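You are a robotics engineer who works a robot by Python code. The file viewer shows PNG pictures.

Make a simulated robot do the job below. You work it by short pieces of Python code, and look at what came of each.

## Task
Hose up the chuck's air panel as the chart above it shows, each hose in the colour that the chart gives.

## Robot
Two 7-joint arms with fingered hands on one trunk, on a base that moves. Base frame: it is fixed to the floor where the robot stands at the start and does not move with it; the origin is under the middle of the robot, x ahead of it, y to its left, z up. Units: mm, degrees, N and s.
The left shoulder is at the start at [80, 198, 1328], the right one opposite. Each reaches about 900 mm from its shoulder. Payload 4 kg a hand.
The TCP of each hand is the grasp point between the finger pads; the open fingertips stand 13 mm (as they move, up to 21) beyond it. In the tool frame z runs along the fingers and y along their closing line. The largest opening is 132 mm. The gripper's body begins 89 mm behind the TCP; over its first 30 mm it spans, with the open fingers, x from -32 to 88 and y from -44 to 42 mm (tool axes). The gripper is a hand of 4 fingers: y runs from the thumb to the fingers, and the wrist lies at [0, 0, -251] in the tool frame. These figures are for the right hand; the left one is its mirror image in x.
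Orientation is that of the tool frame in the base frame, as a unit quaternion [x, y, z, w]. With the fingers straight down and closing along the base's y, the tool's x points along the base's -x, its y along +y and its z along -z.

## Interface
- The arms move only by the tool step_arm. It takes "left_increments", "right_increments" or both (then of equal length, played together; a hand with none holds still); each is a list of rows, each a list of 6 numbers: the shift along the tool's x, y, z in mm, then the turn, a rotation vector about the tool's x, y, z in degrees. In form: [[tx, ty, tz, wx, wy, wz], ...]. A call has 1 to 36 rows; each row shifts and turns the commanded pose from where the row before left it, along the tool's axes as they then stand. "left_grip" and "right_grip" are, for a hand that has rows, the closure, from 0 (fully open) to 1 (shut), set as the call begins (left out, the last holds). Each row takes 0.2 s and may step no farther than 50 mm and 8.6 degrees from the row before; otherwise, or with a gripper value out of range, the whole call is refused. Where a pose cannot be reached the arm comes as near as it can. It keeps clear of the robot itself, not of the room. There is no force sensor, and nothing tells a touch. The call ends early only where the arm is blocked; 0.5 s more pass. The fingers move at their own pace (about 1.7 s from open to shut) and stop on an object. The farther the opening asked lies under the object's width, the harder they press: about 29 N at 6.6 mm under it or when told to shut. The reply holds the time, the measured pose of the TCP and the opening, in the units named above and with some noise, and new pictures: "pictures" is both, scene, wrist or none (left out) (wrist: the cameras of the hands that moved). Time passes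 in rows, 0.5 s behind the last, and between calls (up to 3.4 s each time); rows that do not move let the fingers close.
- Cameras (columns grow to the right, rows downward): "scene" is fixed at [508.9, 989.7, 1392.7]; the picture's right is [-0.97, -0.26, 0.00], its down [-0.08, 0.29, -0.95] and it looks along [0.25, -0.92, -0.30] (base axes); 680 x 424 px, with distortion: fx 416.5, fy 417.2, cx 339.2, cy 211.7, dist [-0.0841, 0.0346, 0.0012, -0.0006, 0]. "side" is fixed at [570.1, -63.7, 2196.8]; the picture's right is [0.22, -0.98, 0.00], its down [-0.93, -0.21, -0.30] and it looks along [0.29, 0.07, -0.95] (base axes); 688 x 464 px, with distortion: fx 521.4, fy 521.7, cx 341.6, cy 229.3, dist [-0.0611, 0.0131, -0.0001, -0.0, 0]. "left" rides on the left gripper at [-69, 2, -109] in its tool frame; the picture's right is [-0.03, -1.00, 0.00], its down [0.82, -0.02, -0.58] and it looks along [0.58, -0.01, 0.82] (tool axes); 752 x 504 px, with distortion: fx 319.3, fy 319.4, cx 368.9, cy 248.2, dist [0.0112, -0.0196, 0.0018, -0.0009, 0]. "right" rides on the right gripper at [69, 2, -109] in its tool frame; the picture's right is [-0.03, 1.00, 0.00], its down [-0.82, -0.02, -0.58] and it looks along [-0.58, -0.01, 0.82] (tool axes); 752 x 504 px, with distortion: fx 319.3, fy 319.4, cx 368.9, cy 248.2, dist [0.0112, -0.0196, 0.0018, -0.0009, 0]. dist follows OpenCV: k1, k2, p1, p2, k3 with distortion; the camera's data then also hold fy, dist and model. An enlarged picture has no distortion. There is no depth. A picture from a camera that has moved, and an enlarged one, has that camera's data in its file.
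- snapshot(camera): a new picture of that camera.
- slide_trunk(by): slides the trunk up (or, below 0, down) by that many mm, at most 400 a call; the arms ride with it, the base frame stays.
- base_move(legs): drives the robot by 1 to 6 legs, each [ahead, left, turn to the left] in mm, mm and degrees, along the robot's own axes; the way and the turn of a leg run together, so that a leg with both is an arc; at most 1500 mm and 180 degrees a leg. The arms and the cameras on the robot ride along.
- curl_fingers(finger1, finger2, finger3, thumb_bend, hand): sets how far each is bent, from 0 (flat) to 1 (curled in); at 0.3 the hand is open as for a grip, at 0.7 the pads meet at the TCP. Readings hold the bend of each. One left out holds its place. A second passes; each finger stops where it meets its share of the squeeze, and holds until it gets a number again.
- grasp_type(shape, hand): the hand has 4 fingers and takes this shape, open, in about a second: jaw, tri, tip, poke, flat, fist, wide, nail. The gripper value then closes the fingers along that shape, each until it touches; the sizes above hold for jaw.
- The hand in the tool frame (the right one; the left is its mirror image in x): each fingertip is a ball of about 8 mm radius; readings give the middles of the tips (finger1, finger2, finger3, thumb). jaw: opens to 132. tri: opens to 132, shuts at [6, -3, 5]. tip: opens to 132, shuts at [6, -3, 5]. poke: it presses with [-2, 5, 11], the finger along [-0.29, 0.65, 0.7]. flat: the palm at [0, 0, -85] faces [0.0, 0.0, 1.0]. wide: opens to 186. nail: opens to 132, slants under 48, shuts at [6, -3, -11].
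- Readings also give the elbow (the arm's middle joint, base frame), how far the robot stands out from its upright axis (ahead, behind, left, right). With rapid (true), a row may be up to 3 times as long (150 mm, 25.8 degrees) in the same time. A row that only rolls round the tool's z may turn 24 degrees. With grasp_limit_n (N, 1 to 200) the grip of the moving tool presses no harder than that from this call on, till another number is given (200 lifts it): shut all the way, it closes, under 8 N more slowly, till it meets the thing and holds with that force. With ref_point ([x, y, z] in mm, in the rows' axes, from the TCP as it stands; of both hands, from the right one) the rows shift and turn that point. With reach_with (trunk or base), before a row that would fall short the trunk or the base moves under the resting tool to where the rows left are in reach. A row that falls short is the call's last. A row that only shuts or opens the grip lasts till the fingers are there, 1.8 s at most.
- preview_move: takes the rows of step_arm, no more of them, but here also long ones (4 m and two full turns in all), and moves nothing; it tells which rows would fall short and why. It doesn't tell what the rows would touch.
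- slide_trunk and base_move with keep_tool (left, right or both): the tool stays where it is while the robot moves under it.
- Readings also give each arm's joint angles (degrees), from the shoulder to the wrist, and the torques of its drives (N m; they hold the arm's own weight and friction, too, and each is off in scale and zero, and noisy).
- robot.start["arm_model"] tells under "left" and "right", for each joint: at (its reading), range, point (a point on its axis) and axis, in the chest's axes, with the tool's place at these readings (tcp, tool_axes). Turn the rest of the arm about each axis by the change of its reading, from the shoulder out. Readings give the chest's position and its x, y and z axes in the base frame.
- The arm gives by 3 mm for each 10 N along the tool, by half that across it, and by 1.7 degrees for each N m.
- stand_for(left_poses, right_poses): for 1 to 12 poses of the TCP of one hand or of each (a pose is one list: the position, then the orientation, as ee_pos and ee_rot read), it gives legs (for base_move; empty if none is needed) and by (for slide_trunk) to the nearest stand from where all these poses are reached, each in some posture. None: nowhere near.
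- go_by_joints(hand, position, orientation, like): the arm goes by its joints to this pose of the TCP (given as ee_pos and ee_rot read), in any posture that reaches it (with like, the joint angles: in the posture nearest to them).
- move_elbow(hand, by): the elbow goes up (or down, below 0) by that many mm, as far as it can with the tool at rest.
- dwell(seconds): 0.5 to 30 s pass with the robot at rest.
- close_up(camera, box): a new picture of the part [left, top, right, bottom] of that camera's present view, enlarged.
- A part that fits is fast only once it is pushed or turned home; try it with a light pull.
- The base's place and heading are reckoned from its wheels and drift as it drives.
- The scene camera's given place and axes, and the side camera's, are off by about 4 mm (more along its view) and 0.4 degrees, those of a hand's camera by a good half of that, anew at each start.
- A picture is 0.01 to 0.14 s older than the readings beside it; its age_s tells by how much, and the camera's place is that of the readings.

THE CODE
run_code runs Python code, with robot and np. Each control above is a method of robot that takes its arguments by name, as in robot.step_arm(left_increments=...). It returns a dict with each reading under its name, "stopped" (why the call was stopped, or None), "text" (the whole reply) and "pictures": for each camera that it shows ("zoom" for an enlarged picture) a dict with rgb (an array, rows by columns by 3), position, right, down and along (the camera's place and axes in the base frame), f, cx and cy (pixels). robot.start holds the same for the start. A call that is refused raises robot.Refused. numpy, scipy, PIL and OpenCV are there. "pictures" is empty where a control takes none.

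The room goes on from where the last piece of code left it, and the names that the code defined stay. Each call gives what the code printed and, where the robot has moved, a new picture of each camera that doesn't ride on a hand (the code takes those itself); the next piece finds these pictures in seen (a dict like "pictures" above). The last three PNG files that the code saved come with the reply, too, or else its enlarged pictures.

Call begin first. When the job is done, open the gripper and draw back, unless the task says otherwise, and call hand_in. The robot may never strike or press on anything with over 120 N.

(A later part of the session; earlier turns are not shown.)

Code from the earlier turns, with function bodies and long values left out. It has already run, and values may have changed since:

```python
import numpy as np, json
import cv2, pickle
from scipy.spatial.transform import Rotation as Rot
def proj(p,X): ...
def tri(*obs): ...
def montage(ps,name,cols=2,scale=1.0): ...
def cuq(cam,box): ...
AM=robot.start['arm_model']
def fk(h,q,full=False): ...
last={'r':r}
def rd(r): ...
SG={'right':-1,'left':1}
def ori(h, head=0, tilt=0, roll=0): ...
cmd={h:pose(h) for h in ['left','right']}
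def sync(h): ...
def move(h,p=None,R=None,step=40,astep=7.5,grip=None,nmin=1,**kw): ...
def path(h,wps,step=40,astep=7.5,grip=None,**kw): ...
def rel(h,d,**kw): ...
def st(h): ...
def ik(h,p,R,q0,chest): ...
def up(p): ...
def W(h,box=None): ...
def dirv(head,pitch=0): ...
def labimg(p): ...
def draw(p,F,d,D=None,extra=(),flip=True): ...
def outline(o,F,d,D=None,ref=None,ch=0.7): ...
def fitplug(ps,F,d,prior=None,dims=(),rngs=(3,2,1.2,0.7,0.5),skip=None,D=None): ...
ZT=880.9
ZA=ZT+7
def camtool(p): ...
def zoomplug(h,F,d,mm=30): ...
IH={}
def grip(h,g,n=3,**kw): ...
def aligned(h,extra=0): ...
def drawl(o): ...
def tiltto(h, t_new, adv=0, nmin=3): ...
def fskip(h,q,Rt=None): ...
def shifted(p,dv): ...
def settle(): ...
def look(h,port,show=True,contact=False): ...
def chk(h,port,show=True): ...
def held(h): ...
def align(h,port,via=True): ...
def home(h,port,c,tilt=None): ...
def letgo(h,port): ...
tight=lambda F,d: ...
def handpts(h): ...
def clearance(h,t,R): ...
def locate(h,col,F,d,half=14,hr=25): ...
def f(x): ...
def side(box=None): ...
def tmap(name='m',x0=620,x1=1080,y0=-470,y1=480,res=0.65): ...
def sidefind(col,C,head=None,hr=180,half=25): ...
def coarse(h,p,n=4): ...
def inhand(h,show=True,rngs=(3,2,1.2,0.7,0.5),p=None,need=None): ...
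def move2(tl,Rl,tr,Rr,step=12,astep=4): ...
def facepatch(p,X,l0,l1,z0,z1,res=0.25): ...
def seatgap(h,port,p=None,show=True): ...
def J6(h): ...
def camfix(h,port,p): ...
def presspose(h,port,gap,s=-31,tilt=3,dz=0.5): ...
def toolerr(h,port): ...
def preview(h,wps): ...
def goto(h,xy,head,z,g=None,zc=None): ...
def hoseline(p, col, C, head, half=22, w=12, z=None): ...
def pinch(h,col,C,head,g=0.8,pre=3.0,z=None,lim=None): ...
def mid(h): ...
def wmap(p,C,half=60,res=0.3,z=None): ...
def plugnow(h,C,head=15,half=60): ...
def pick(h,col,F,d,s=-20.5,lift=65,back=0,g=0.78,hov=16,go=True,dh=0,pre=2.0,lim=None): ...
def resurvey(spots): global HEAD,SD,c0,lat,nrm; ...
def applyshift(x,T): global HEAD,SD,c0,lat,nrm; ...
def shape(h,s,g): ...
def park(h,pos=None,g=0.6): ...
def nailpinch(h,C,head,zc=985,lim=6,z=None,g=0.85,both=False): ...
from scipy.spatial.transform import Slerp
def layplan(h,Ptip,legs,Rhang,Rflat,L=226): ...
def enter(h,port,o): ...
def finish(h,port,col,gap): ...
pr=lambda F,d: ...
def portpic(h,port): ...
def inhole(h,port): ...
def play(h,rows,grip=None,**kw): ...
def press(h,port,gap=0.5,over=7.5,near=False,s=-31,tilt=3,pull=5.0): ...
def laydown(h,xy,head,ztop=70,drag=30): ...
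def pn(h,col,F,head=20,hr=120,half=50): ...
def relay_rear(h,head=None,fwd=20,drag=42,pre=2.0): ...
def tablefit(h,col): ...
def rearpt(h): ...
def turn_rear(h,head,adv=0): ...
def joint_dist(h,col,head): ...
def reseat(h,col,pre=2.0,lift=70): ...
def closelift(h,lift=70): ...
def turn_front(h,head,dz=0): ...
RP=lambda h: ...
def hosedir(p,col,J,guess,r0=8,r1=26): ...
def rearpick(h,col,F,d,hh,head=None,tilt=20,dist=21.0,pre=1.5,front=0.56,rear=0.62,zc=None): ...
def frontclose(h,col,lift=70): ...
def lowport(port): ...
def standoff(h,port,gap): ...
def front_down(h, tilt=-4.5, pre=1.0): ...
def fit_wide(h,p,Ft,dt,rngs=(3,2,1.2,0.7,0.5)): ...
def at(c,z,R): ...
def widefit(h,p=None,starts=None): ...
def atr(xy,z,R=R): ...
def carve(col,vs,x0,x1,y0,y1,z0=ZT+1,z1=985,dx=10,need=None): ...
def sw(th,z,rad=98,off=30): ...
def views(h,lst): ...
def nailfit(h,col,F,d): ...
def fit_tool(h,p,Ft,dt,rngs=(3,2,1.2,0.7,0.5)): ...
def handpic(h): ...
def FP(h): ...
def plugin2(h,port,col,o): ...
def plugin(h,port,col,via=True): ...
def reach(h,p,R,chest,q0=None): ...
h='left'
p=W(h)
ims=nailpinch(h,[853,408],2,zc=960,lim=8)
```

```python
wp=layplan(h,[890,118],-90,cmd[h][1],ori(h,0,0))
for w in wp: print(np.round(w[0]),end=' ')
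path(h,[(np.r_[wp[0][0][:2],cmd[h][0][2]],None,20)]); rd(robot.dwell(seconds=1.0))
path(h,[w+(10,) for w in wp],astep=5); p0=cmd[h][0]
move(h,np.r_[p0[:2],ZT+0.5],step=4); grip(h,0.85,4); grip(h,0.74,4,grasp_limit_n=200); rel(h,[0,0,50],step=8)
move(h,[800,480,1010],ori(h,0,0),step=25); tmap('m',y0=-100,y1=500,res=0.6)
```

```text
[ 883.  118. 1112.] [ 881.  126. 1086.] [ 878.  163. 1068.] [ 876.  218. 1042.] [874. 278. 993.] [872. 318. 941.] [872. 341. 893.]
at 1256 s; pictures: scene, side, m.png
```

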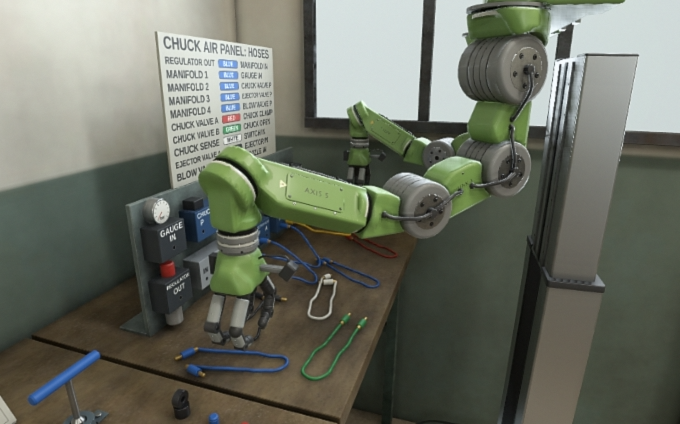

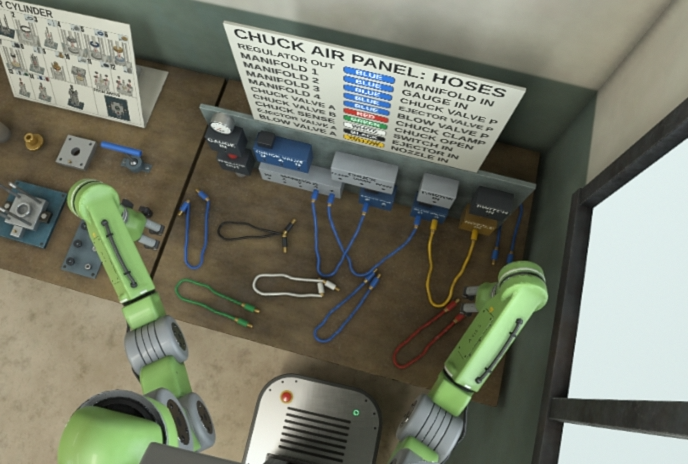

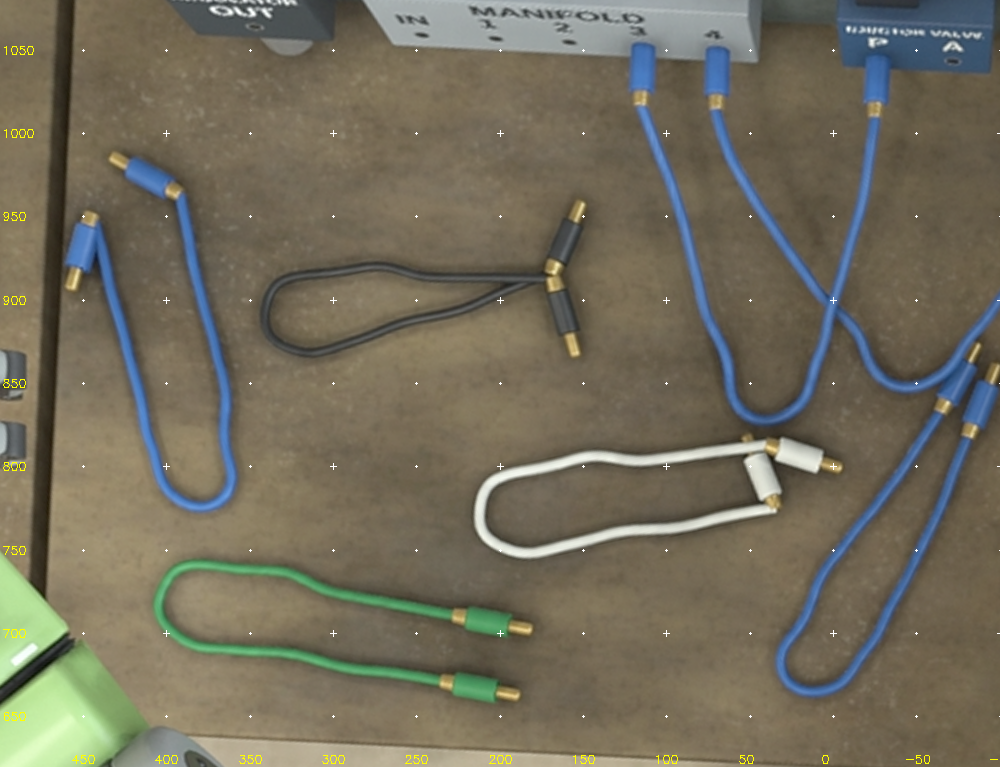

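```python
def frame(h,u,zt):
    u=np.array(u,float); u/=np.linalg.norm(u); z=np.array(zt,float); z=z-(z@u)*u; z/=np.linalg.norm(z); x=SG[h]*u; return np.c_[x,np.cross(z,x),z]
def simpath(h,wps,p0=None,R0_=None,q=None,dz=0,show=True):
    ch=np.array(last['r']['chest position'],float)+[0,0,dz]; p0=cmd[h][0] if p0 is None else p0; Ra=cmd[h][1] if R0_ is None else R0_; q=np.array(last['r'][h+'_joint angles']) if q is None else q
    for p1,Rb in wps:
        p1=np.array(p1,float); sl=Slerp([0,1],Rot.from_matrix([Ra,Rb])); emax=0; qs=[]
        for t in np.linspace(0,1,9)[1:]:
            q,e=ik(h,p0+t*(p1-p0),sl(t).as_matrix(),q,ch); emax=max(emax,e); qs.append(q)
        if show: print(np.round(p1),np.round(q),'err %.1f'%emax,'maxstep',np.abs(np.diff(qs,axis=0)).max().round(),'J2min',np.min(qs,0)[1].round())
        p0,Ra=p1,Rb
    return q
DN=np.array([0,0,-1.])
for hh,sg in (('left',1),('right',-1)):
    for hd in (90,60):
        print(hh,hd); wps=[([850,sg*150,1000],ori(hh,0,0)),([850,sg*50,1000],frame(hh,DN,dirv(-sg*hd))),([870,sg*110,1000],ori(hh,0,0))]
        simpath(hh,wps); preview(hh,wps)
```

```text
left 90
[ 850.  150. 1000.] [  -7.  -14.   72.   50.   52. -138.  -31.] err 0.0 maxstep 6.0 J2min -18.0
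[ 850.   50. 1000.] [  14.    9.   48.    2.  128. -127.   13.] err 0.0 maxstep 13.0 J2min -7.0
[ 870.  110. 1000.] [ -11.   -1.   53.   60.   59. -146.  -20.] err 0.0 maxstep 13.0 J2min -1.0
every row is in reach
left fingertips at the last pose, as now bent (base frame): [[852.0, 87.0, 1008.0], [888.0, 87.0, 1008.0], [888.0, 137.0, 1009.0], [852.0, 137.0, 1009.0]]
left 60
[ 850.  150. 1000.] [  -7.  -14.   72.   50.   52. -138.  -31.] err 0.0 maxstep 6.0 J2min -18.0
[ 850.   50. 1000.] [ 13. -33.  73.  23. 124. -89.  -1.] err 0.0 maxstep 13.0 J2min -33.0
[ 870.  110. 1000.] [ -11.   -7.   69.   44.   50. -135.  -28.] err 0.0 maxstep 13.0 J2min -24.0
every row is in reach
left fingertips at the last pose, as now bent (base frame): [[852.0, 87.0, 1008.0], [888.0, 87.0, 1008.0], [888.0, 137.0, 1009.0], [852.0, 137.0, 1009.0]]
right 90
[ 850. -150. 1000.] [ -6.  -7.  54.  66. 118. 151.  34.] err 0.0 maxstep 4.0 J2min -19.0
[ 850.  -50. 1000.] [ 14.  58. -12.  12. 164. 164.  64.] err 111.3 maxstep 28.0 J2min -1.0
[ 870. -110. 1000.] [-11.  -1.  52.  61. 121. 147.  42.] err 75.6 maxstep 37.0 J2min -1.0
right hand would fall short: row 4, 5, 6 (row 4: joint 5, 6 at its end (1 is at the shoulder); short by 3.0 mm and 4.0 degrees; another posture of the arm reaches the last pose; with reach_with the robot looks for a place from which the rows are in reach)
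right fingertips at the last pose, as now bent (base frame): [[854.0, -76.0, 993.0], [890.0, -76.0, 993.0], [890.0, -144.0, 993.0], [853.0, -144.0, 993.0]]
right 60
[ 850. -150. 1000.] [ -6.  -7.  54.  66. 118. 151.  34.] err 0.0 maxstep 4.0 J2min -19.0
[ 850.  -50. 1000.] [ 15.  21. -12. 105. 164. 164. 127.] err 183.4 maxstep 45.0 J2min -2.0
[ 870. -110. 1000.] [-11.   4.  40.  71. 114. 155.  35.] err 141.6 maxstep 36.0 J2min 4.0
right hand would fall short: row 4, 5, 6, 7, 8, 9 (row 4: joint 5 at its end (1 is at the shoulder); short by 5.0 mm and 6.0 degrees; another posture of the arm reaches the last pose; with reach_with the robot looks for a place from which the rows are in reach)
right fingertips at the last pose, as now bent (base frame): [[854.0, -76.0, 993.0], [890.0, -76.0, 993.0], [890.0, -144.0, 993.0], [853.0, -144.0, 993.0]]
at 1256 s; pictures: scene, side
```

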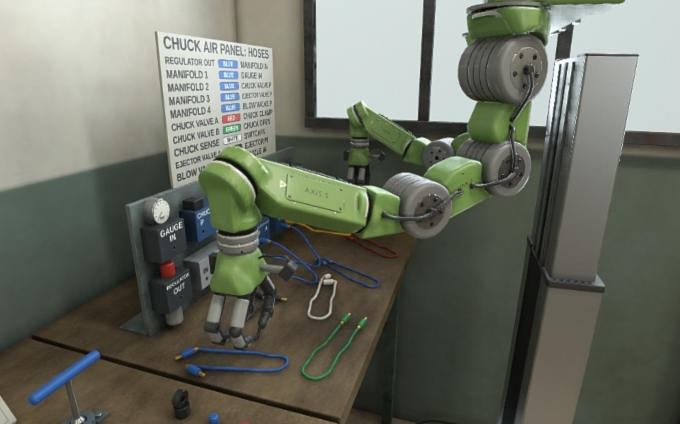

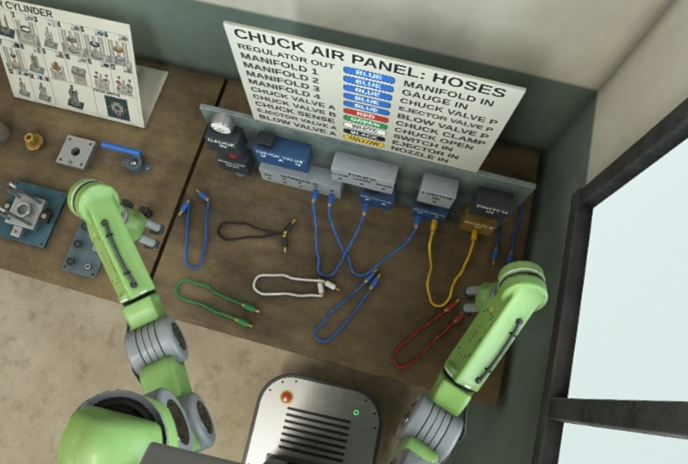

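```python
rng=np.random.default_rng(0)
def sols(h,p,R,n=25,dz=0):
    ch=np.array(last['r']['chest position'],float)+[0,0,dz]; lo,hi=np.array(AM[h]['range']).T; out=[]
    for k in range(n):
        q0=np.r_[0,10,40,50,rng.uniform(-150,150,3)]; q,e=ik(h,np.array(p,float),R,q0,ch)
        if e<1 and not any(np.abs(q-o)[4:].max()<60 for o in out): out.append(q)
    return out
for hh,sg in (('left',1),('right',-1)):
    print(hh,'vertical',[np.round(q) for q in sols(hh,[850,sg*150,1000],ori(hh,0,0))])
    print(hh,'level',[np.round(q) for q in sols(hh,[850,sg*50,1050],frame(hh,DN,dirv(-sg*90)))])
print(AM['left']['axis'],AM['right']['axis'],AM['left']['at'],AM['right']['at'])
```

```text
left vertical [array([  -7.,  -20.,   92.,   26.,   42., -122.,  -41.]), array([ -7.,  -5.,  49.,  71., 114., 155.,  31.])]
left level [array([  14.,    4.,   28.,   50., -139.,  130.,  125.]), array([  14.,    4.,   29.,   49.,  135., -130.,   39.])]
right vertical [array([  -6.,  -20.,   95.,   22.,   41., -120.,  -43.]), array([ -6.,   0.,  39.,  79., 106., 164.,  22.])]
right level [array([  14.,    0.,   64.,    2.,  131., -129.,   22.]), array([  14.,    2.,   36.,   43., -140.,  131.,  122.])]
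[[-0.0013, -0.0002, 1.0], [0.1571, -0.9876, 0.0], [0.1571, -0.9876, 0.0], [0.1571, -0.9876, 0.0], [-0.9032, -0.1437, -0.4044], [-0.6931, -0.5224, 0.4967], [-0.0033, -0.0022, 1.0]] [[0.0013, 0.0002, -1.0], [0.2419, -0.9703, 0.0001], [0.2419, -0.9703, 0.0001], [0.2419, -0.9703, 0.0001], [0.8558, 0.2135, 0.4712], [0.7519, 0.4306, -0.4992], [0.0012, 0.0001, -1.0]] [9.04, -27.54, 95.19, 46.14, 61.96, -150.29, 142.91] [-14.0, -52.03, 95.13, 74.94, 105.81, 163.87, 29.81]
at 1256 s; pictures: none, as the robot has not moved
```

```python
ch=np.array(last['r']['chest position'],float)
qa=sols('right',[770,-170,1060],ori('right',0,0)); print([np.round(q) for q in qa])
q1=[q for q in qa if q[5]<0][0]; q0=[q for q in qa if q[5]>0][0]
for t in np.linspace(0,1,7):
    a,B=fk('right',q0+t*(q1-q0)); print(np.round(a+ch),np.round(B[:,2],2))
h='left'; wps=[([870,342,1000],ori(h,0,0)),([850,300,1090],ori(h,-45,15)),([850,200,1160],ori(h,-80,40)),([850,100,1210],ori(h,-90,50))]
simpath(h,wps); preview(h,wps)
```

```text
[array([  -4.,  -41.,   95.,   60.,   63., -152.,  -22.]), array([ -4., -41.,  95.,  60., 117., 152.,  31.])]
[ 770. -170. 1060.] [ 0. -0. -1.]
[ 884. -325. 1150.] [ 0.45 -0.62 -0.64]
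[ 975. -315. 1327.] [ 0.81 -0.58  0.06]
[ 998. -152. 1415.] [0.91 0.07 0.41]
[ 950.    4. 1327.] [0.72 0.69 0.06]
[ 859.    1. 1150.] [ 0.35  0.68 -0.64]
[ 770. -170. 1060.] [ 0.  0. -1.]
[ 870.  342. 1000.] [  18.   -1.   60.   48.   52. -138.  -56.] err 0.0 maxstep 2.0 J2min -2.0
[ 850.  300. 1090.] [  22.  -15.   76.   60.   79. -153.  -85.] err 0.0 maxstep 4.0 J2min -15.0
[ 850.  200. 1160.] [  22.  -14.   91.   39.  117. -162.  -99.] err 0.0 maxstep 5.0 J2min -17.0
[ 850.  100. 1210.] [  13.  -10.   93.   35.  125. -158.  -97.] err 0.0 maxstep 1.0 J2min -14.0
every row is in reach
left fingertips at the last pose, as now bent (base frame): [[824.0, 120.0, 1201.0], [824.0, 97.0, 1228.0], [874.0, 98.0, 1229.0], [874.0, 121.0, 1201.0]]
at 1256 s; pictures: scene, side
```

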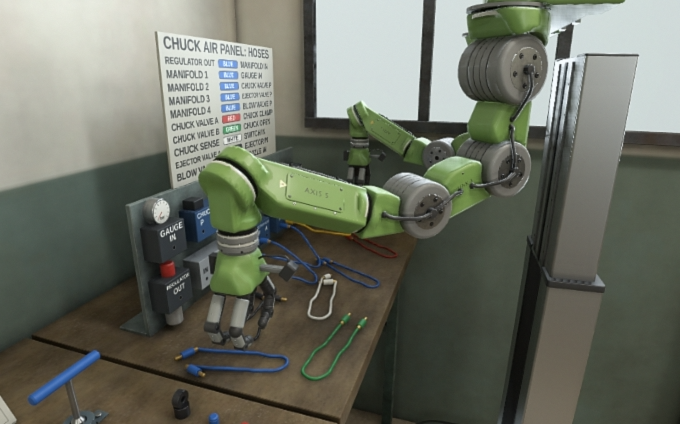

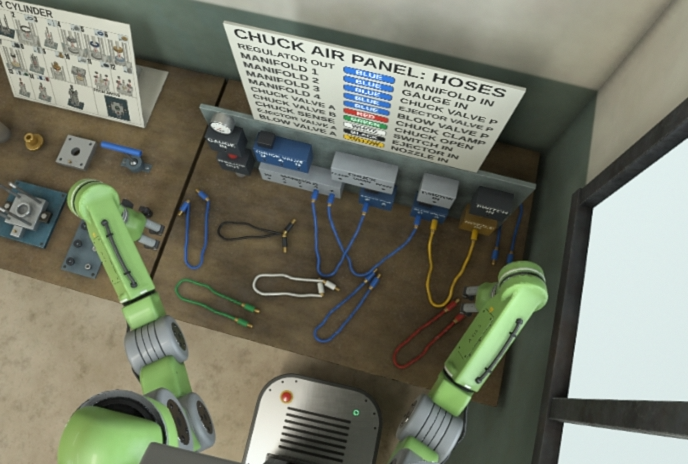

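```python
h='right'; move(h,[780,-170,1040],ori(h,0,0),step=30,grip=0.8); qn=np.array(last['r'][h+'_joint angles']); print(qn)
ch=np.array(last['r']['chest position'],float); qb,e=ik(h,np.array([780,-170,1040.]),ori(h,0,0),np.r_[qn[:4],60,-150,-22],ch); print(qb,e)
for t in (0.33,0.66,1.0):
    q=qn+t*(qb-qn); a,B=fk(h,q); print('to',np.round(a+ch))
    r=rd(robot.go_by_joints(hand=h,position=[float(x) for x in a+ch],orientation=[float(x) for x in Rot.from_matrix(B).as_quat()],like=[float(x) for x in q])); print(r['stopped'],r[h+'_joint angles'],r[h+'_ee_pos'])
    if r['stopped']: break
settle(); sync(h); st(h); print(last['r']['chest position'])
```

```text
[ -4.1 -31.8  78.6  68.5 115.2 153.8  29.8]
[  -4.34  -33.26   81.14   66.38   63.53 -152.04  -22.12] 0.0003970741351817184
to [ 980. -322. 1305.]
None [-4.2, -32.6, 78.7, 67.9, 97.1, 52.8, 14.3] [981.3, -322.7, 1305.2]
to [ 965.   -2. 1315.]
None [-4.3, -34.4, 82.0, 65.6, 82.2, -47.3, -6.7] [965.7, -1.8, 1317.0]
to [ 780. -170. 1040.]
None [-4.0, -35.7, 85.1, 63.6, 60.9, -148.6, -25.1] [779.6, -171.5, 1042.5]
right pos [ 780.8 -170.9 1042.5] err [0. 0. 0.] rot err [0. 0. 0.] w 26.7 q [-4.0, -35.7, 85.3, 63.5, 60.9, -148.7, -25.0] elbow [483.0, -193.0, 1206.1]
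[352.5, 0.3, 1427.2]
at 1267 s; pictures: scene, side
```

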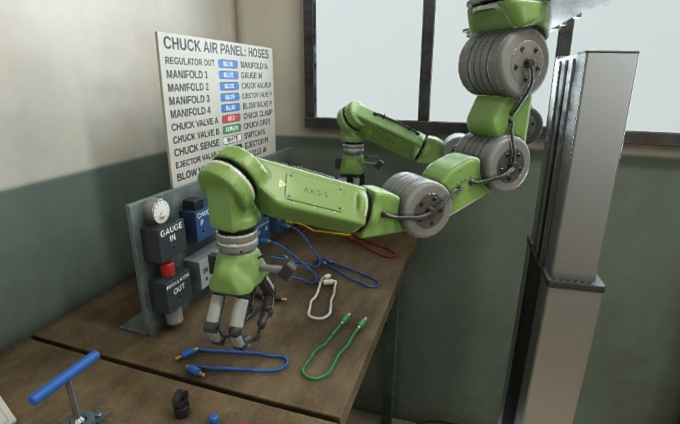

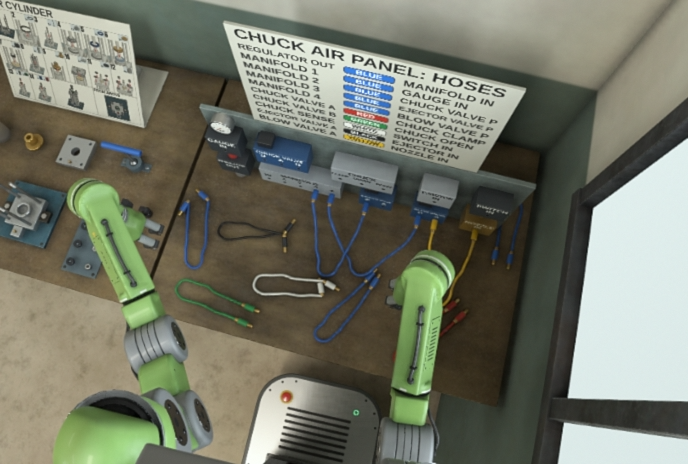

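```python
LV={'right':frame('right',DN,[0,1,0]),'left':frame('left',DN,[0,-1,0])}
h='right'; wps=[([830,-150,1060],ori(h,0,0)),([850,-90,1050],LV[h])]; preview(h,wps); path(h,wps,step=20,astep=7); shape(h,'nail',0.7); st(h)
h='left'; ims=nailpinch(h,[893,341],2,zc=985,lim=8)
wps=[([875,325,960],ori(h,0,0)),([865,300,1040],ori(h,-20,5)),([850,260,1120],ori(h,-55,20)),([850,180,1190],ori(h,-85,35)),([850,100,1215],ori(h,-90,40))]
preview(h,wps); path(h,wps,step=12,astep=5); rd(robot.dwell(seconds=2)); st(h)
montage([W('right')['rgb'][::-1,::-1],cuq('scene',[150,100,390,330])['rgb']],'a',cols=2)
```

```text
every row is in reach
right fingertips at the last pose, as now bent (base frame): [[870.0, -84.0, 1068.0], [870.0, -84.0, 1032.0], [828.0, -84.0, 1032.0], [828.0, -84.0, 1069.0]]
right pos [ 848.6  -89.6 1050.7] err [-1.4  0.4  0.7] rot err [-0.23  0.23  0.  ] w 37.9 q [19.1, -0.6, 62.3, 9.1, 135.8, -137.9, 32.2] elbow [583.1, -250.6, 1185.1]
 pinch gaps front 18.0 rear 11.0
left hand would fall short: row 4, 5 (row 4: joint 3, 6 at its end (1 is at the shoulder); short by 43.0 mm and 13.0 degrees; no clear posture reaches the last pose from here; it does with the base 0.0 mm ahead and 100.0 to the left; it does with the tool turned by [0.0, -12.0, 10.0] degrees about the base axes; with reach_with the robot looks for a place from which the rows are in reach)
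left fingertips at the last pose, as now bent (base frame): [[845.0, 122.0, 1209.0], [841.0, 94.0, 1232.0], 
NOTE ['left hand out of reach, approached as far as the arm can: row 28 (row 28: joint 3, 6 at its end (1 is at the shoulder); short by 6.0 mm and 2.0 degrees)']
Traceback (most recent call last):
  File "code155", line 5, in <module>
    preview(h,wps); path(h,wps,step=12,astep=5); rd(robot.dwell(seconds=2)); st(h)
                    ~~~~^^^^^^^^^^^^^^^^^^^^^^^
  File "code6", line 51, in path
    cmd[h]=(p0,Ra); return play(h,rows,grip,**kw)
                           ~~~~^^^^^^^^^^^^^^^^^^
  File "code82", line 22, in play
    sync(h); raise RuntimeError('move ended early: %s'%r['stopped'])
             ^^^^^^^^^^^^^^^^^^^^^^^^^^^^^^^^^^^^^^^^^^^^^^^^^^^^^^^
RuntimeError: move ended early: None
at 1293 s; pictures: scene, side, 1623_zoom.png, 1626_zoom.png
```

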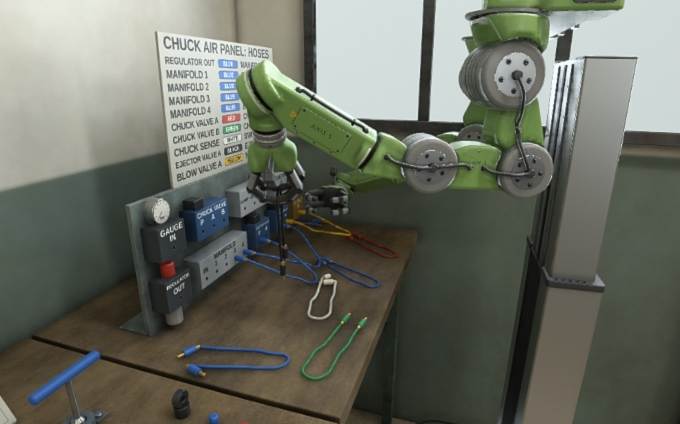

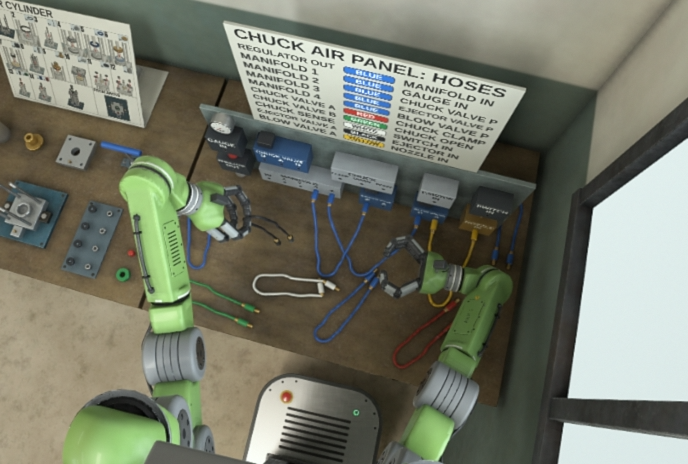

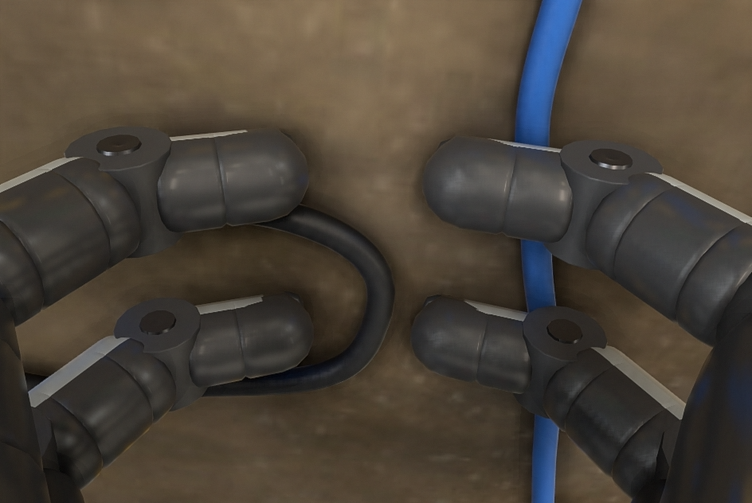

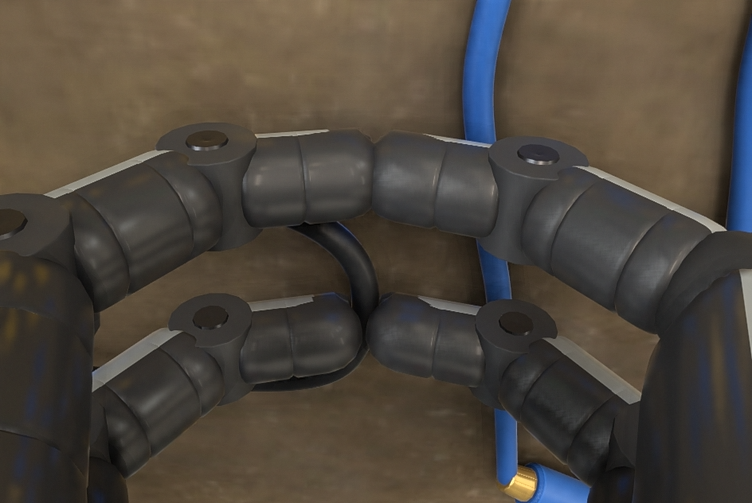

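```python
h='left'; st(h)
wps=[([850,200,1160],ori(h,-80,42)),([850,110,1205],ori(h,-90,52))]; preview(h,wps); path(h,wps,step=10,astep=5); rd(robot.dwell(seconds=3)); st(h)
pr_=W('right'); montage([up(pr_),cuq('scene',[200,110,380,290])['rgb']],'a',cols=2)
```

```text
left pos [ 851.7  212.  1160.4] err [0. 0. 0.] rot err [0. 0. 0.] w 0.3 q [19.0, -15.6, 96.7, 39.8, 107.9, -164.0, -90.8] elbow [547.8, 236.5, 1256.1]
every row is in reach
left fingertips at the last pose, as now bent (base frame): [[844.0, 129.0, 1197.0], [840.0, 107.0, 1225.0], [857.0, 107.0, 1225.0], [855.0, 129.0, 1197.0]]
left pos [ 848.2  110.4 1203.8] err [-1.8  0.4 -1.2] rot err [-0.04 -0.07 -0.15] w 0.3 q [14.9, -10.0, 93.4, 33.7, 131.3, -161.8, -93.9] elbow [568.5, 233.5, 1254.4]
at 1302 s; pictures: scene, side, a.png
```

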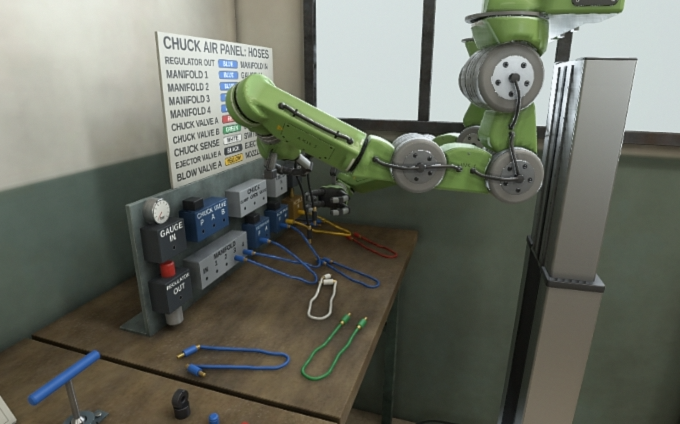

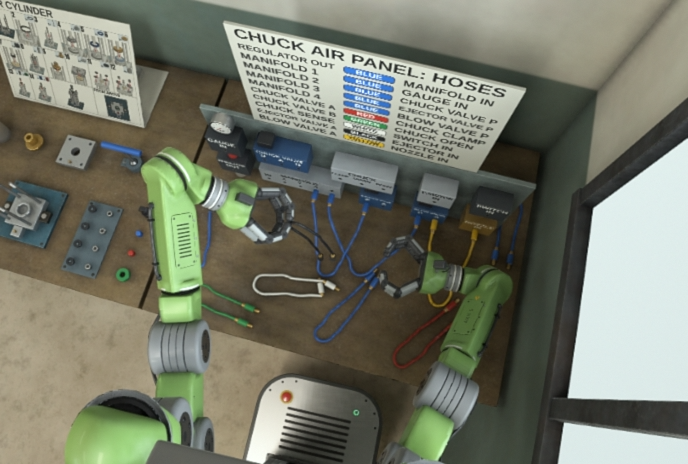

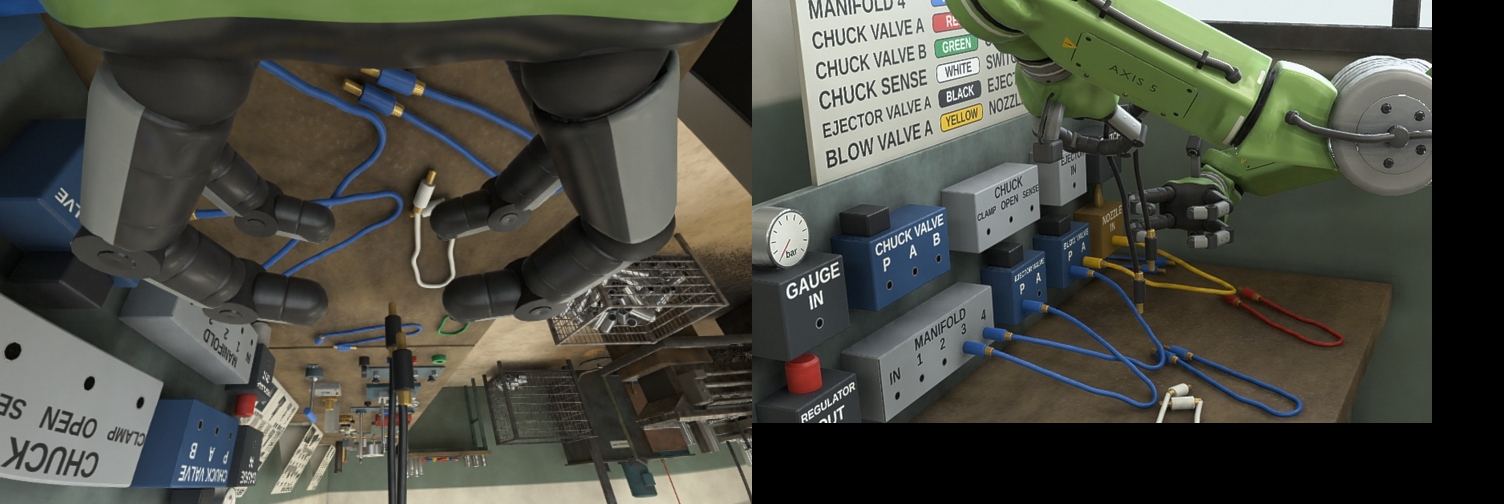

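```python
ps=cuq('scene',[200,110,380,290])
def trif(pw,uvf,ps,uvs): 
    o=tri((pw,(751-uvf[0],503-uvf[1])),(ps,uvs)); return np.array(o[0] if isinstance(o,tuple) else o)
Fa=trif(pr_,(401,350),ps,(397,258)); Fb=trif(pr_,(393,316),ps,(387,303)); print(Fa,Fb)
def airfit(h,F,d=DN,mm=40,starts=(0,-4,4)):
    p=zoomplug(h,F,d,mm=mm); v=F-p['position']; v/=np.linalg.norm(v); best=None
    pr=lambda F_,d_:np.r_[d_[:2]/0.15]
    for k in starts:
        F1,d1,info=fitplug([p],F+k*v,d,pr,skip=fskip(h,None),rngs=(4,3,2,1.2,.7,.5))
        if best is None or info['inl']>best[2]: best=(F1,d1,info['inl'])
    F,d,inl=best; tt,Rt=camtool(p); print(' air',F,d,'in tool',Rt.T@(F-tt)*[SG[h],1,1],'inl',inl); return p,F,d,inl
p,Fa2,da,inl=airfit('right',Fa); p2,Fb2,db,inl=airfit('right',Fb)
montage([draw(p,Fa2,da,flip=False),draw(p2,Fb2,db,flip=False)],'a',cols=2)
```

```text
[ 839.63    8.93 1049.11] [ 841.28   43.78 1008.2 ]
 air [ 838.28   17.39 1043.05] [ 0.11 -0.11 -0.99] in tool [  7.35 -11.35 107.32] inl 0.44
 air [ 842.46   39.16 1011.44] [ 0.03 -0.01 -1.  ] in tool [ 38.91  -7.13 129.16] inl 0.28
at 1305 s; pictures: a.png
```

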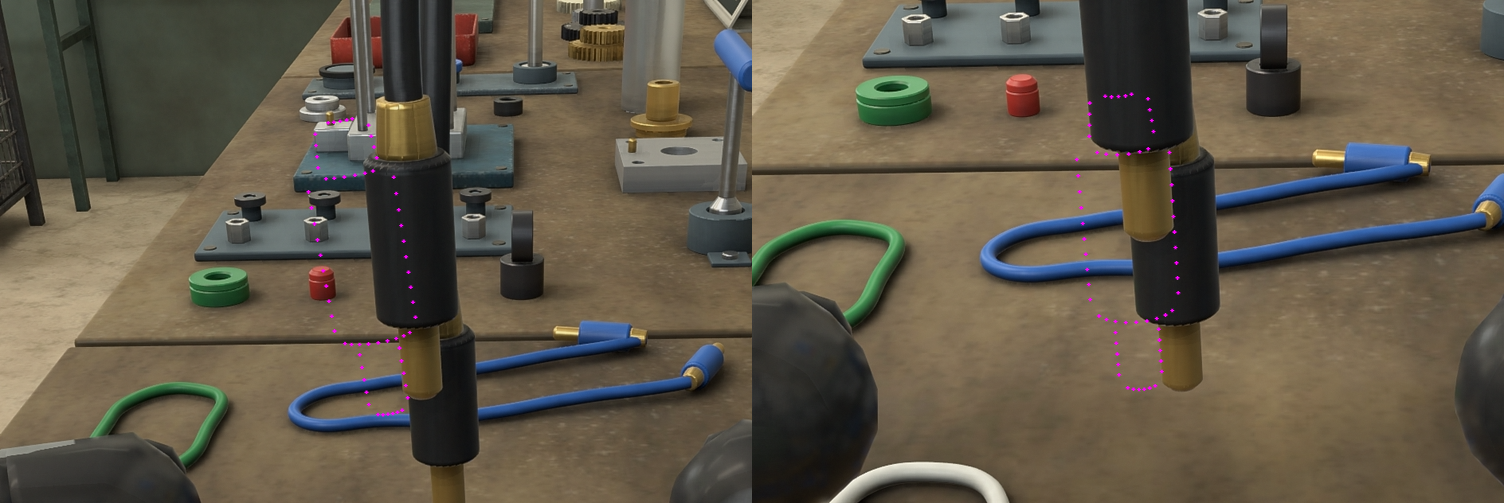

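```python
def coarse_air(h,p,F,d=DN,rng=16,depths=(-10,0,10),n=3):
    L=cv2.GaussianBlur(labimg(p),(0,0),2.0); gx=cv2.Sobel(L,cv2.CV_32F,1,0)/8; gy=cv2.Sobel(L,cv2.CV_32F,0,1)/8; out=[]; H,Wd=L.shape[:2]
    v=F-p['position']; v/=np.linalg.norm(v); e1=np.cross(v,d); e1/=np.linalg.norm(e1); e2=np.cross(e1,v)
    for k in depths:
        F0=F+k*v; X,N,T_=outline(p['position'],F0,d); ok=~fskip(h,None)(p,X,T_); u=proj(p,X[ok]); nn=proj(p,X[ok]+0.1*N[ok])-u; nn/=np.linalg.norm(nn,axis=1)[:,None]
        J1=proj(p,X[ok]+e1)-u; J2=proj(p,X[ok]+e2)-u
        sx,sy=np.meshgrid(np.arange(-rng,rng+.1,0.5),np.arange(-rng,rng+.1,0.7)); sx=sx.ravel(); sy=sy.ravel()
        q=np.rint(u[None]+sx[:,None,None]*J1[None]+sy[:,None,None]*J2[None]).astype(int); q[...,0]=q[...,0].clip(0,Wd-1); q[...,1]=q[...,1].clip(0,H-1)
        sc=np.tanh(np.linalg.norm(gx[q[...,1],q[...,0]]*nn[None,:,:1]+gy[q[...,1],q[...,0]]*nn[None,:,1:],axis=2)/3).mean(1); j=sc.argmax()
        out.append((sc[j],F0+sx[j]*e1+sy[j]*e2))
    out.sort(key=lambda o:-o[0]); return out[:n]
def airfit(h,F,d=DN,mm=44,rng=14,depths=(-10,-5,0,5,10),show=True):
    p=zoomplug(h,F,d,mm=mm); best=None; pr=lambda F_,d_:np.r_[d_[:2]/0.08]
    for sc,F0 in coarse_air(h,p,F,d,rng,depths):
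        F1,d1,info=fitplug([p],F0,d,pr,skip=fskip(h,None),rngs=(2,1.2,.7,.5))
        if best is None or info['inl']>best[2]: best=(F1,d1,info['inl'])
        if best[2]>0.85: break
    F,d,inl=best; tt,Rt=camtool(p)
    if show: print(' air',F,d,'in tool',Rt.T@(F-tt)*[SG[h],1,1],'inl',inl)
    return p,F,d,inl
for k in range(4):
    p,Fa,da,inl=airfit('right',Fa); settle()
p2,Fb,db,inl=airfit('right',Fb)
montage([draw(p,Fa,da,flip=False),draw(p2,Fb,db,flip=False)],'a',cols=2)
```

```text
air [ 845.47   17.33 1045.93] [ 0.03 -0.02 -1.  ] in tool [  4.46  -4.17 107.26] inl 0.95
 air [ 832.53   18.39 1046.12] [-0.02 -0.01 -1.  ] in tool [  4.32 -17.1  108.3 ] inl 0.94
 air [ 844.89   17.34 1045.96] [ 0.02 -0.01 -1.  ] in tool [  4.44  -4.74 107.27] inl 0.94
 air [ 832.72   18.45 1046.06] [-0.02 -0.01 -1.  ] in tool [  4.38 -16.91 108.36] inl 0.92
 air [ 848.1    49.59 1005.86] [ 0.02 -0.01 -1.  ] in tool [ 44.47  -1.49 139.6 ] inl 0.69
at 1307 s; pictures: scene, side, a.png
```

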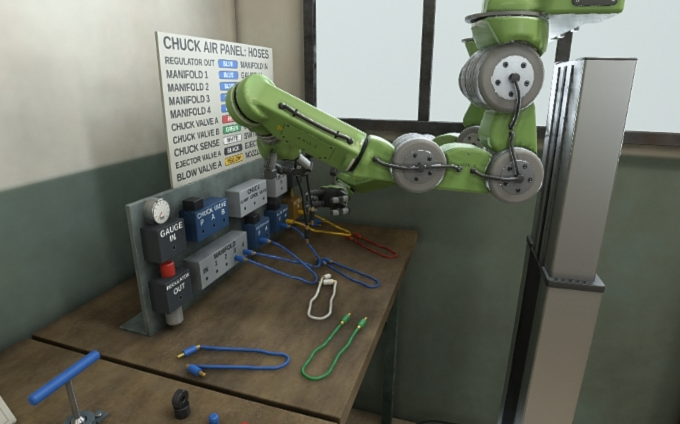

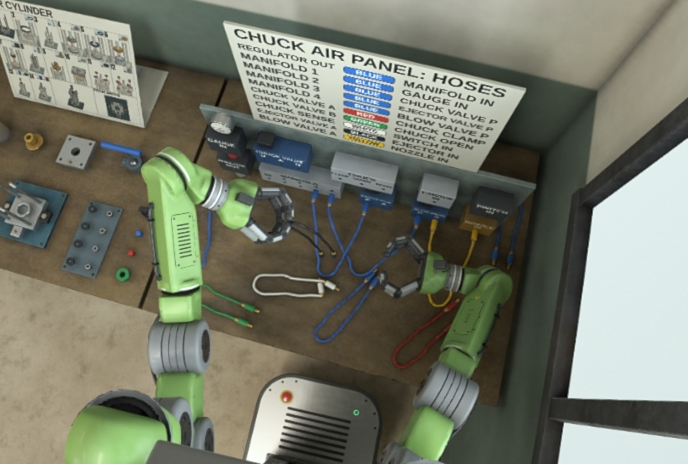

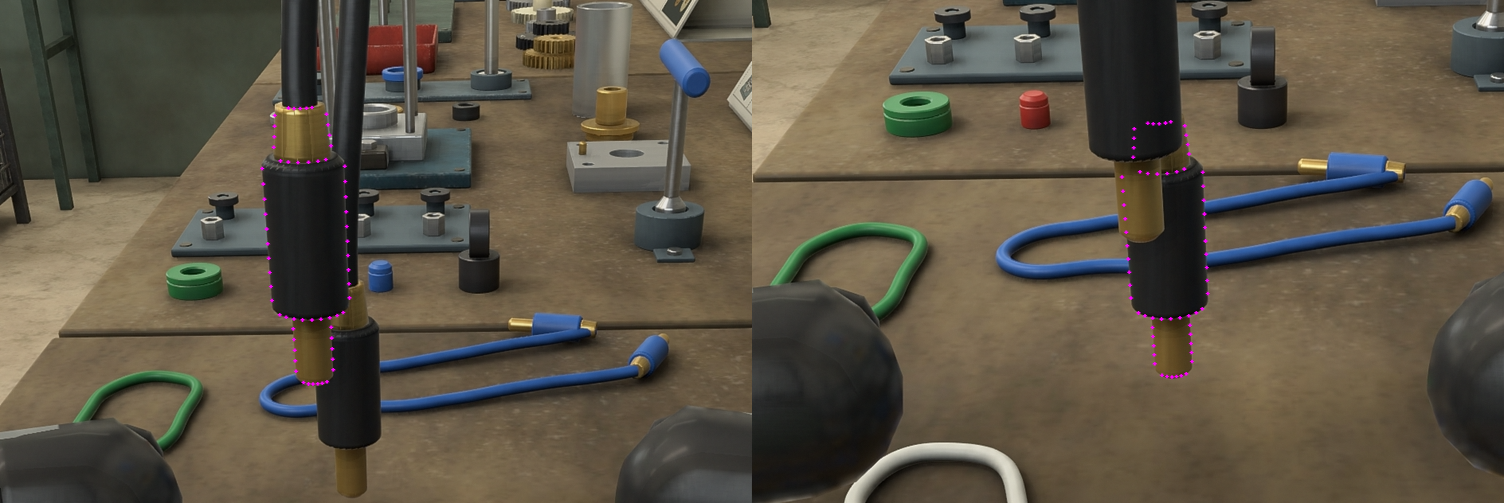

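```python
def airmean(h,F,n=2,**kw):
    Fs=[]; es=[]
    for k in range(n):
        p,F,d,inl=airfit(h,F,**kw); tt,Rt=camtool(p)
        if inl>0.55: Fs.append(F); es.append(Rt.T@(F-tt))
        if k<n-1: settle()
    if not Fs: montage([draw(p,F,d,flip=False)],'a',cols=1); raise RuntimeError('no fit in the air')
    return np.mean(Fs,0),np.mean(es,0),p,F,d
h='right'; Fm=np.array([839,17.9,1046.]); R=frame(h,[0,-0.06,-1],[0,1,0]); want=np.array([SG[h]*38.5,0,-11.])
move(h,Fm-R@(want+[0,0,25]),R,step=12); settle(); Fm,e,p,F,d=airmean(h,Fm)
rel(h,R@(e-want),step=6); settle(); Fm,e,p,F,d=airmean(h,Fm); montage([draw(p,F,d,flip=False),cuq('scene',[270,150,360,240])['rgb'],cuq('side',[270,190,420,300])['rgb']],'a',cols=2)
```

```text
air [ 835.56   16.73 1047.29] [-0.02 -0.01 -1.  ] in tool [37.9  -3.69 12.85] inl 0.97
 air [ 835.72   17.21 1047.19] [-0.01 -0.   -1.  ] in tool [37.98 -3.52 13.33] inl 0.98
 air [ 835.98   16.68 1046.11] [-0.01  0.   -1.  ] in tool [ 37.82   0.03 -10.74] inl 0.95
 air [ 842.38   17.03 1045.27] [ 0.01 -0.   -1.  ] in tool [ 38.64   6.45 -10.35] inl 0.89
at 1313 s; pictures: scene, side, a.png
```

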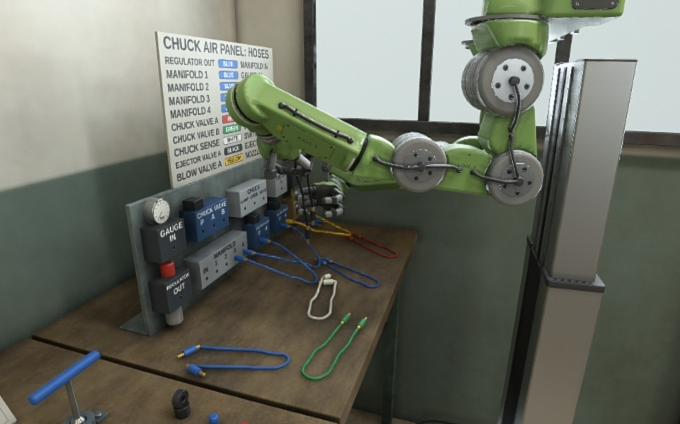

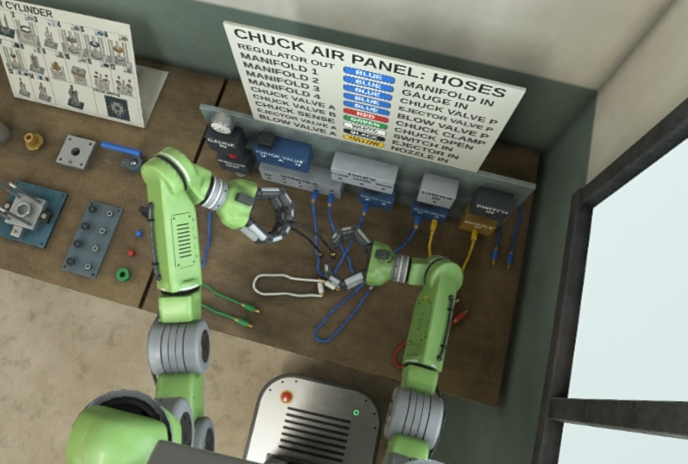

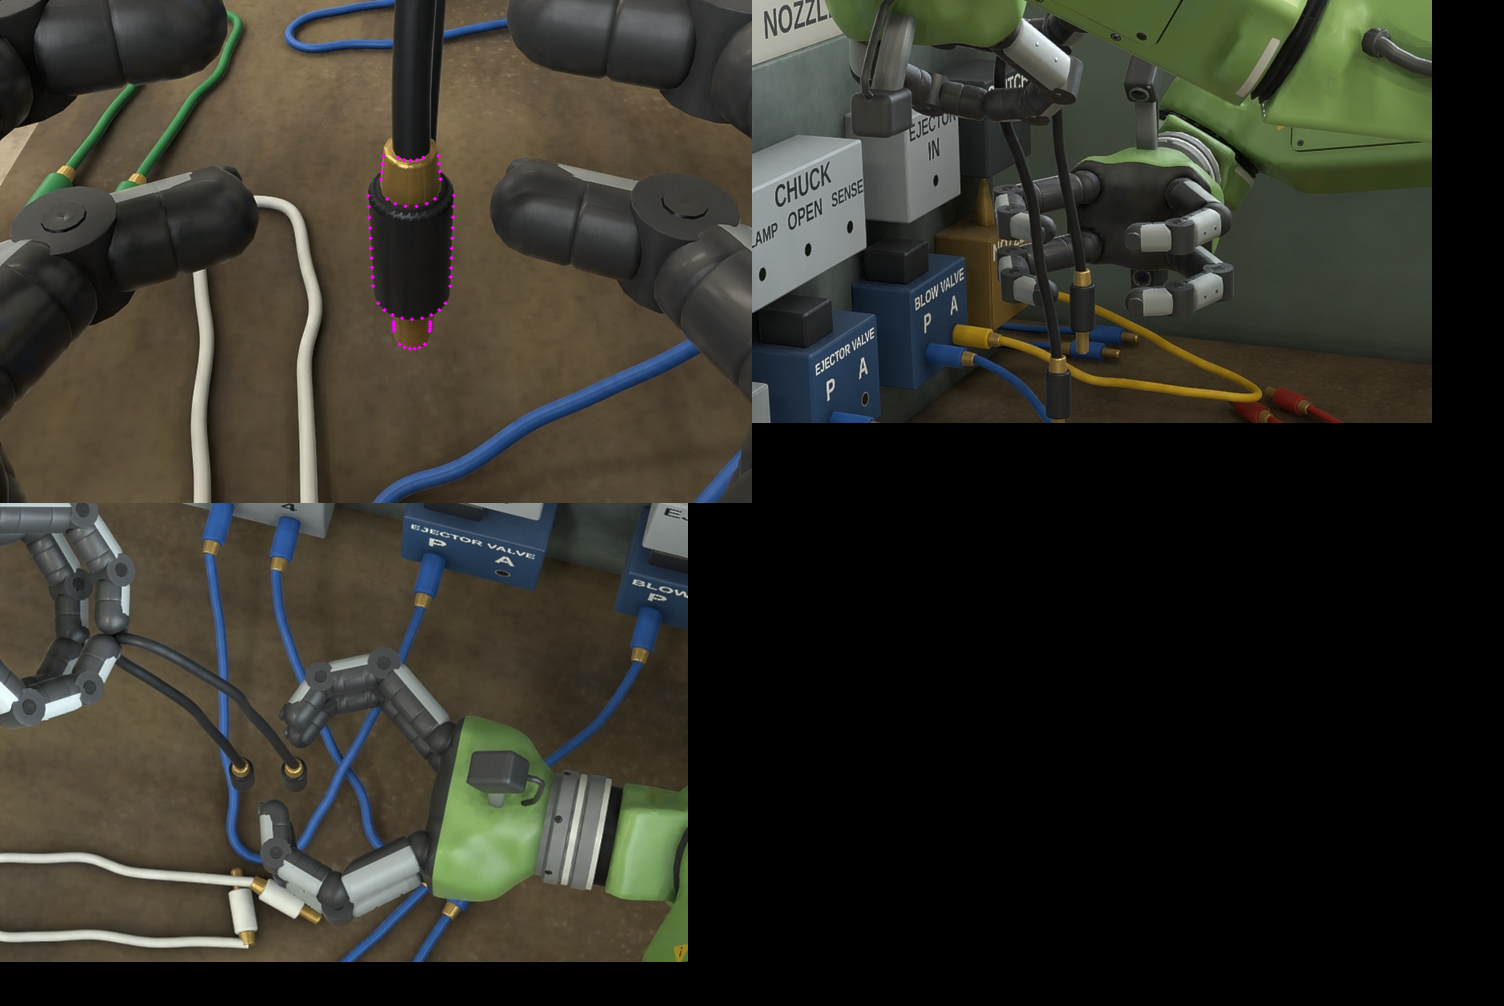

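```python
rel(h,R@np.array([0,3,0.]),nmin=2); grip(h,1.0,8,grasp_limit_n=8); IH[h]=(want.copy(),np.array([SG[h],0,0.])); p,F,d,inl=inhand(h); print(last['r'][h+'_fingertips'])
montage([draw(p,F,d),cuq('scene',[270,150,360,240])['rgb']],'a',cols=2)
```

```text
in tool [ 39.18   1.12 -15.3 ] yaw,pitch [ 4.19 10.88] inl 0.83
[[17.4, 5.9, -9.6], [-17.8, 12.2, -11.6], [-17.3, -13.2, -11.0], [19.2, -9.9, -9.9]]
at 1317 s; pictures: scene, side, a.png
```

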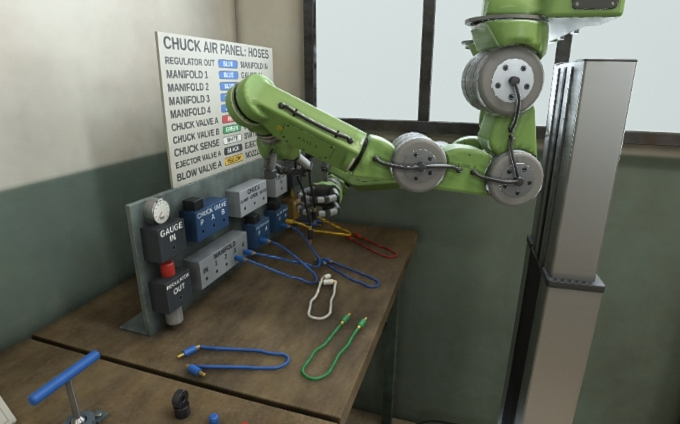

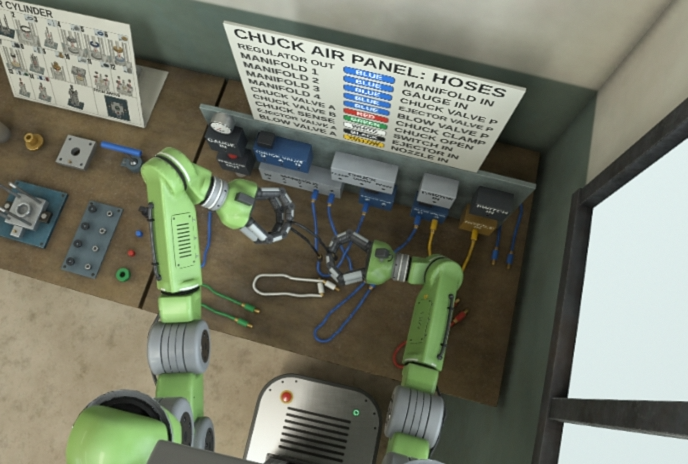

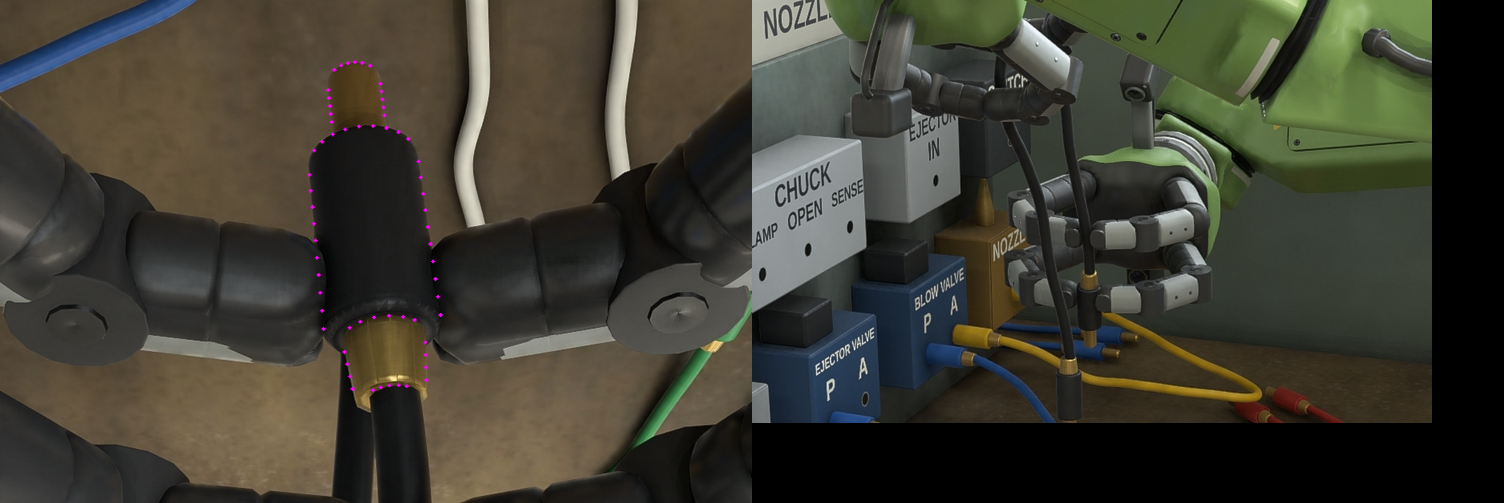

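```python
def airgrip(h,Fm,R,want,g=0.72,lim=8,pre=0):
    if pre: move(h,Fm-R@(want+[0,0,pre]),R,step=12); settle(); Fm,e,p,F,d=airmean(h,Fm); rel(h,R@(e-want),step=6)
    else: move(h,Fm-R@want,R,step=6)
    settle(); Fm,e,p,F,d=airmean(h,Fm)
    if np.abs(e-want)[[0,2]].max()>0.8 or abs(e[1])>4: rel(h,R@(e-want),nmin=2); settle()
    grip(h,1.0,8,grasp_limit_n=lim); IH[h]=(want.copy(),np.array([SG[h],0,0.])); p,F,d,inl=inhand(h); print(np.array(last['r'][h+'_fingertips'])[:,1:].ravel())
    return draw(p,F,d)
grip(h,0.88,3); grip(h,0.74,4,grasp_limit_n=200); rd(robot.dwell(seconds=1))
R=frame(h,[0,0.05,-1],[0,1,0]); want=np.array([SG[h]*38.5,0,-9.5]); im=airgrip(h,Fm,R,want); montage([im],'a',cols=1)
```

```text
air [ 838.32    8.03 1052.13] [-0.02 -0.04 -1.  ] in tool [ 30.19   0.14 -17.95] inl 0.58
 air [ 838.3    13.82 1044.51] [-0.   -0.23 -0.97] in tool [ 38.15   0.53 -12.61] inl 0.98
 in tool [41.96 -0.86 -7.98] yaw,pitch [-0.41 15.86] inl 0.78
[  4.  -11.1  11.  -11.3 -12.  -11.2  -8.2 -10.9]
at 1329 s; pictures: scene, side, a.png
```

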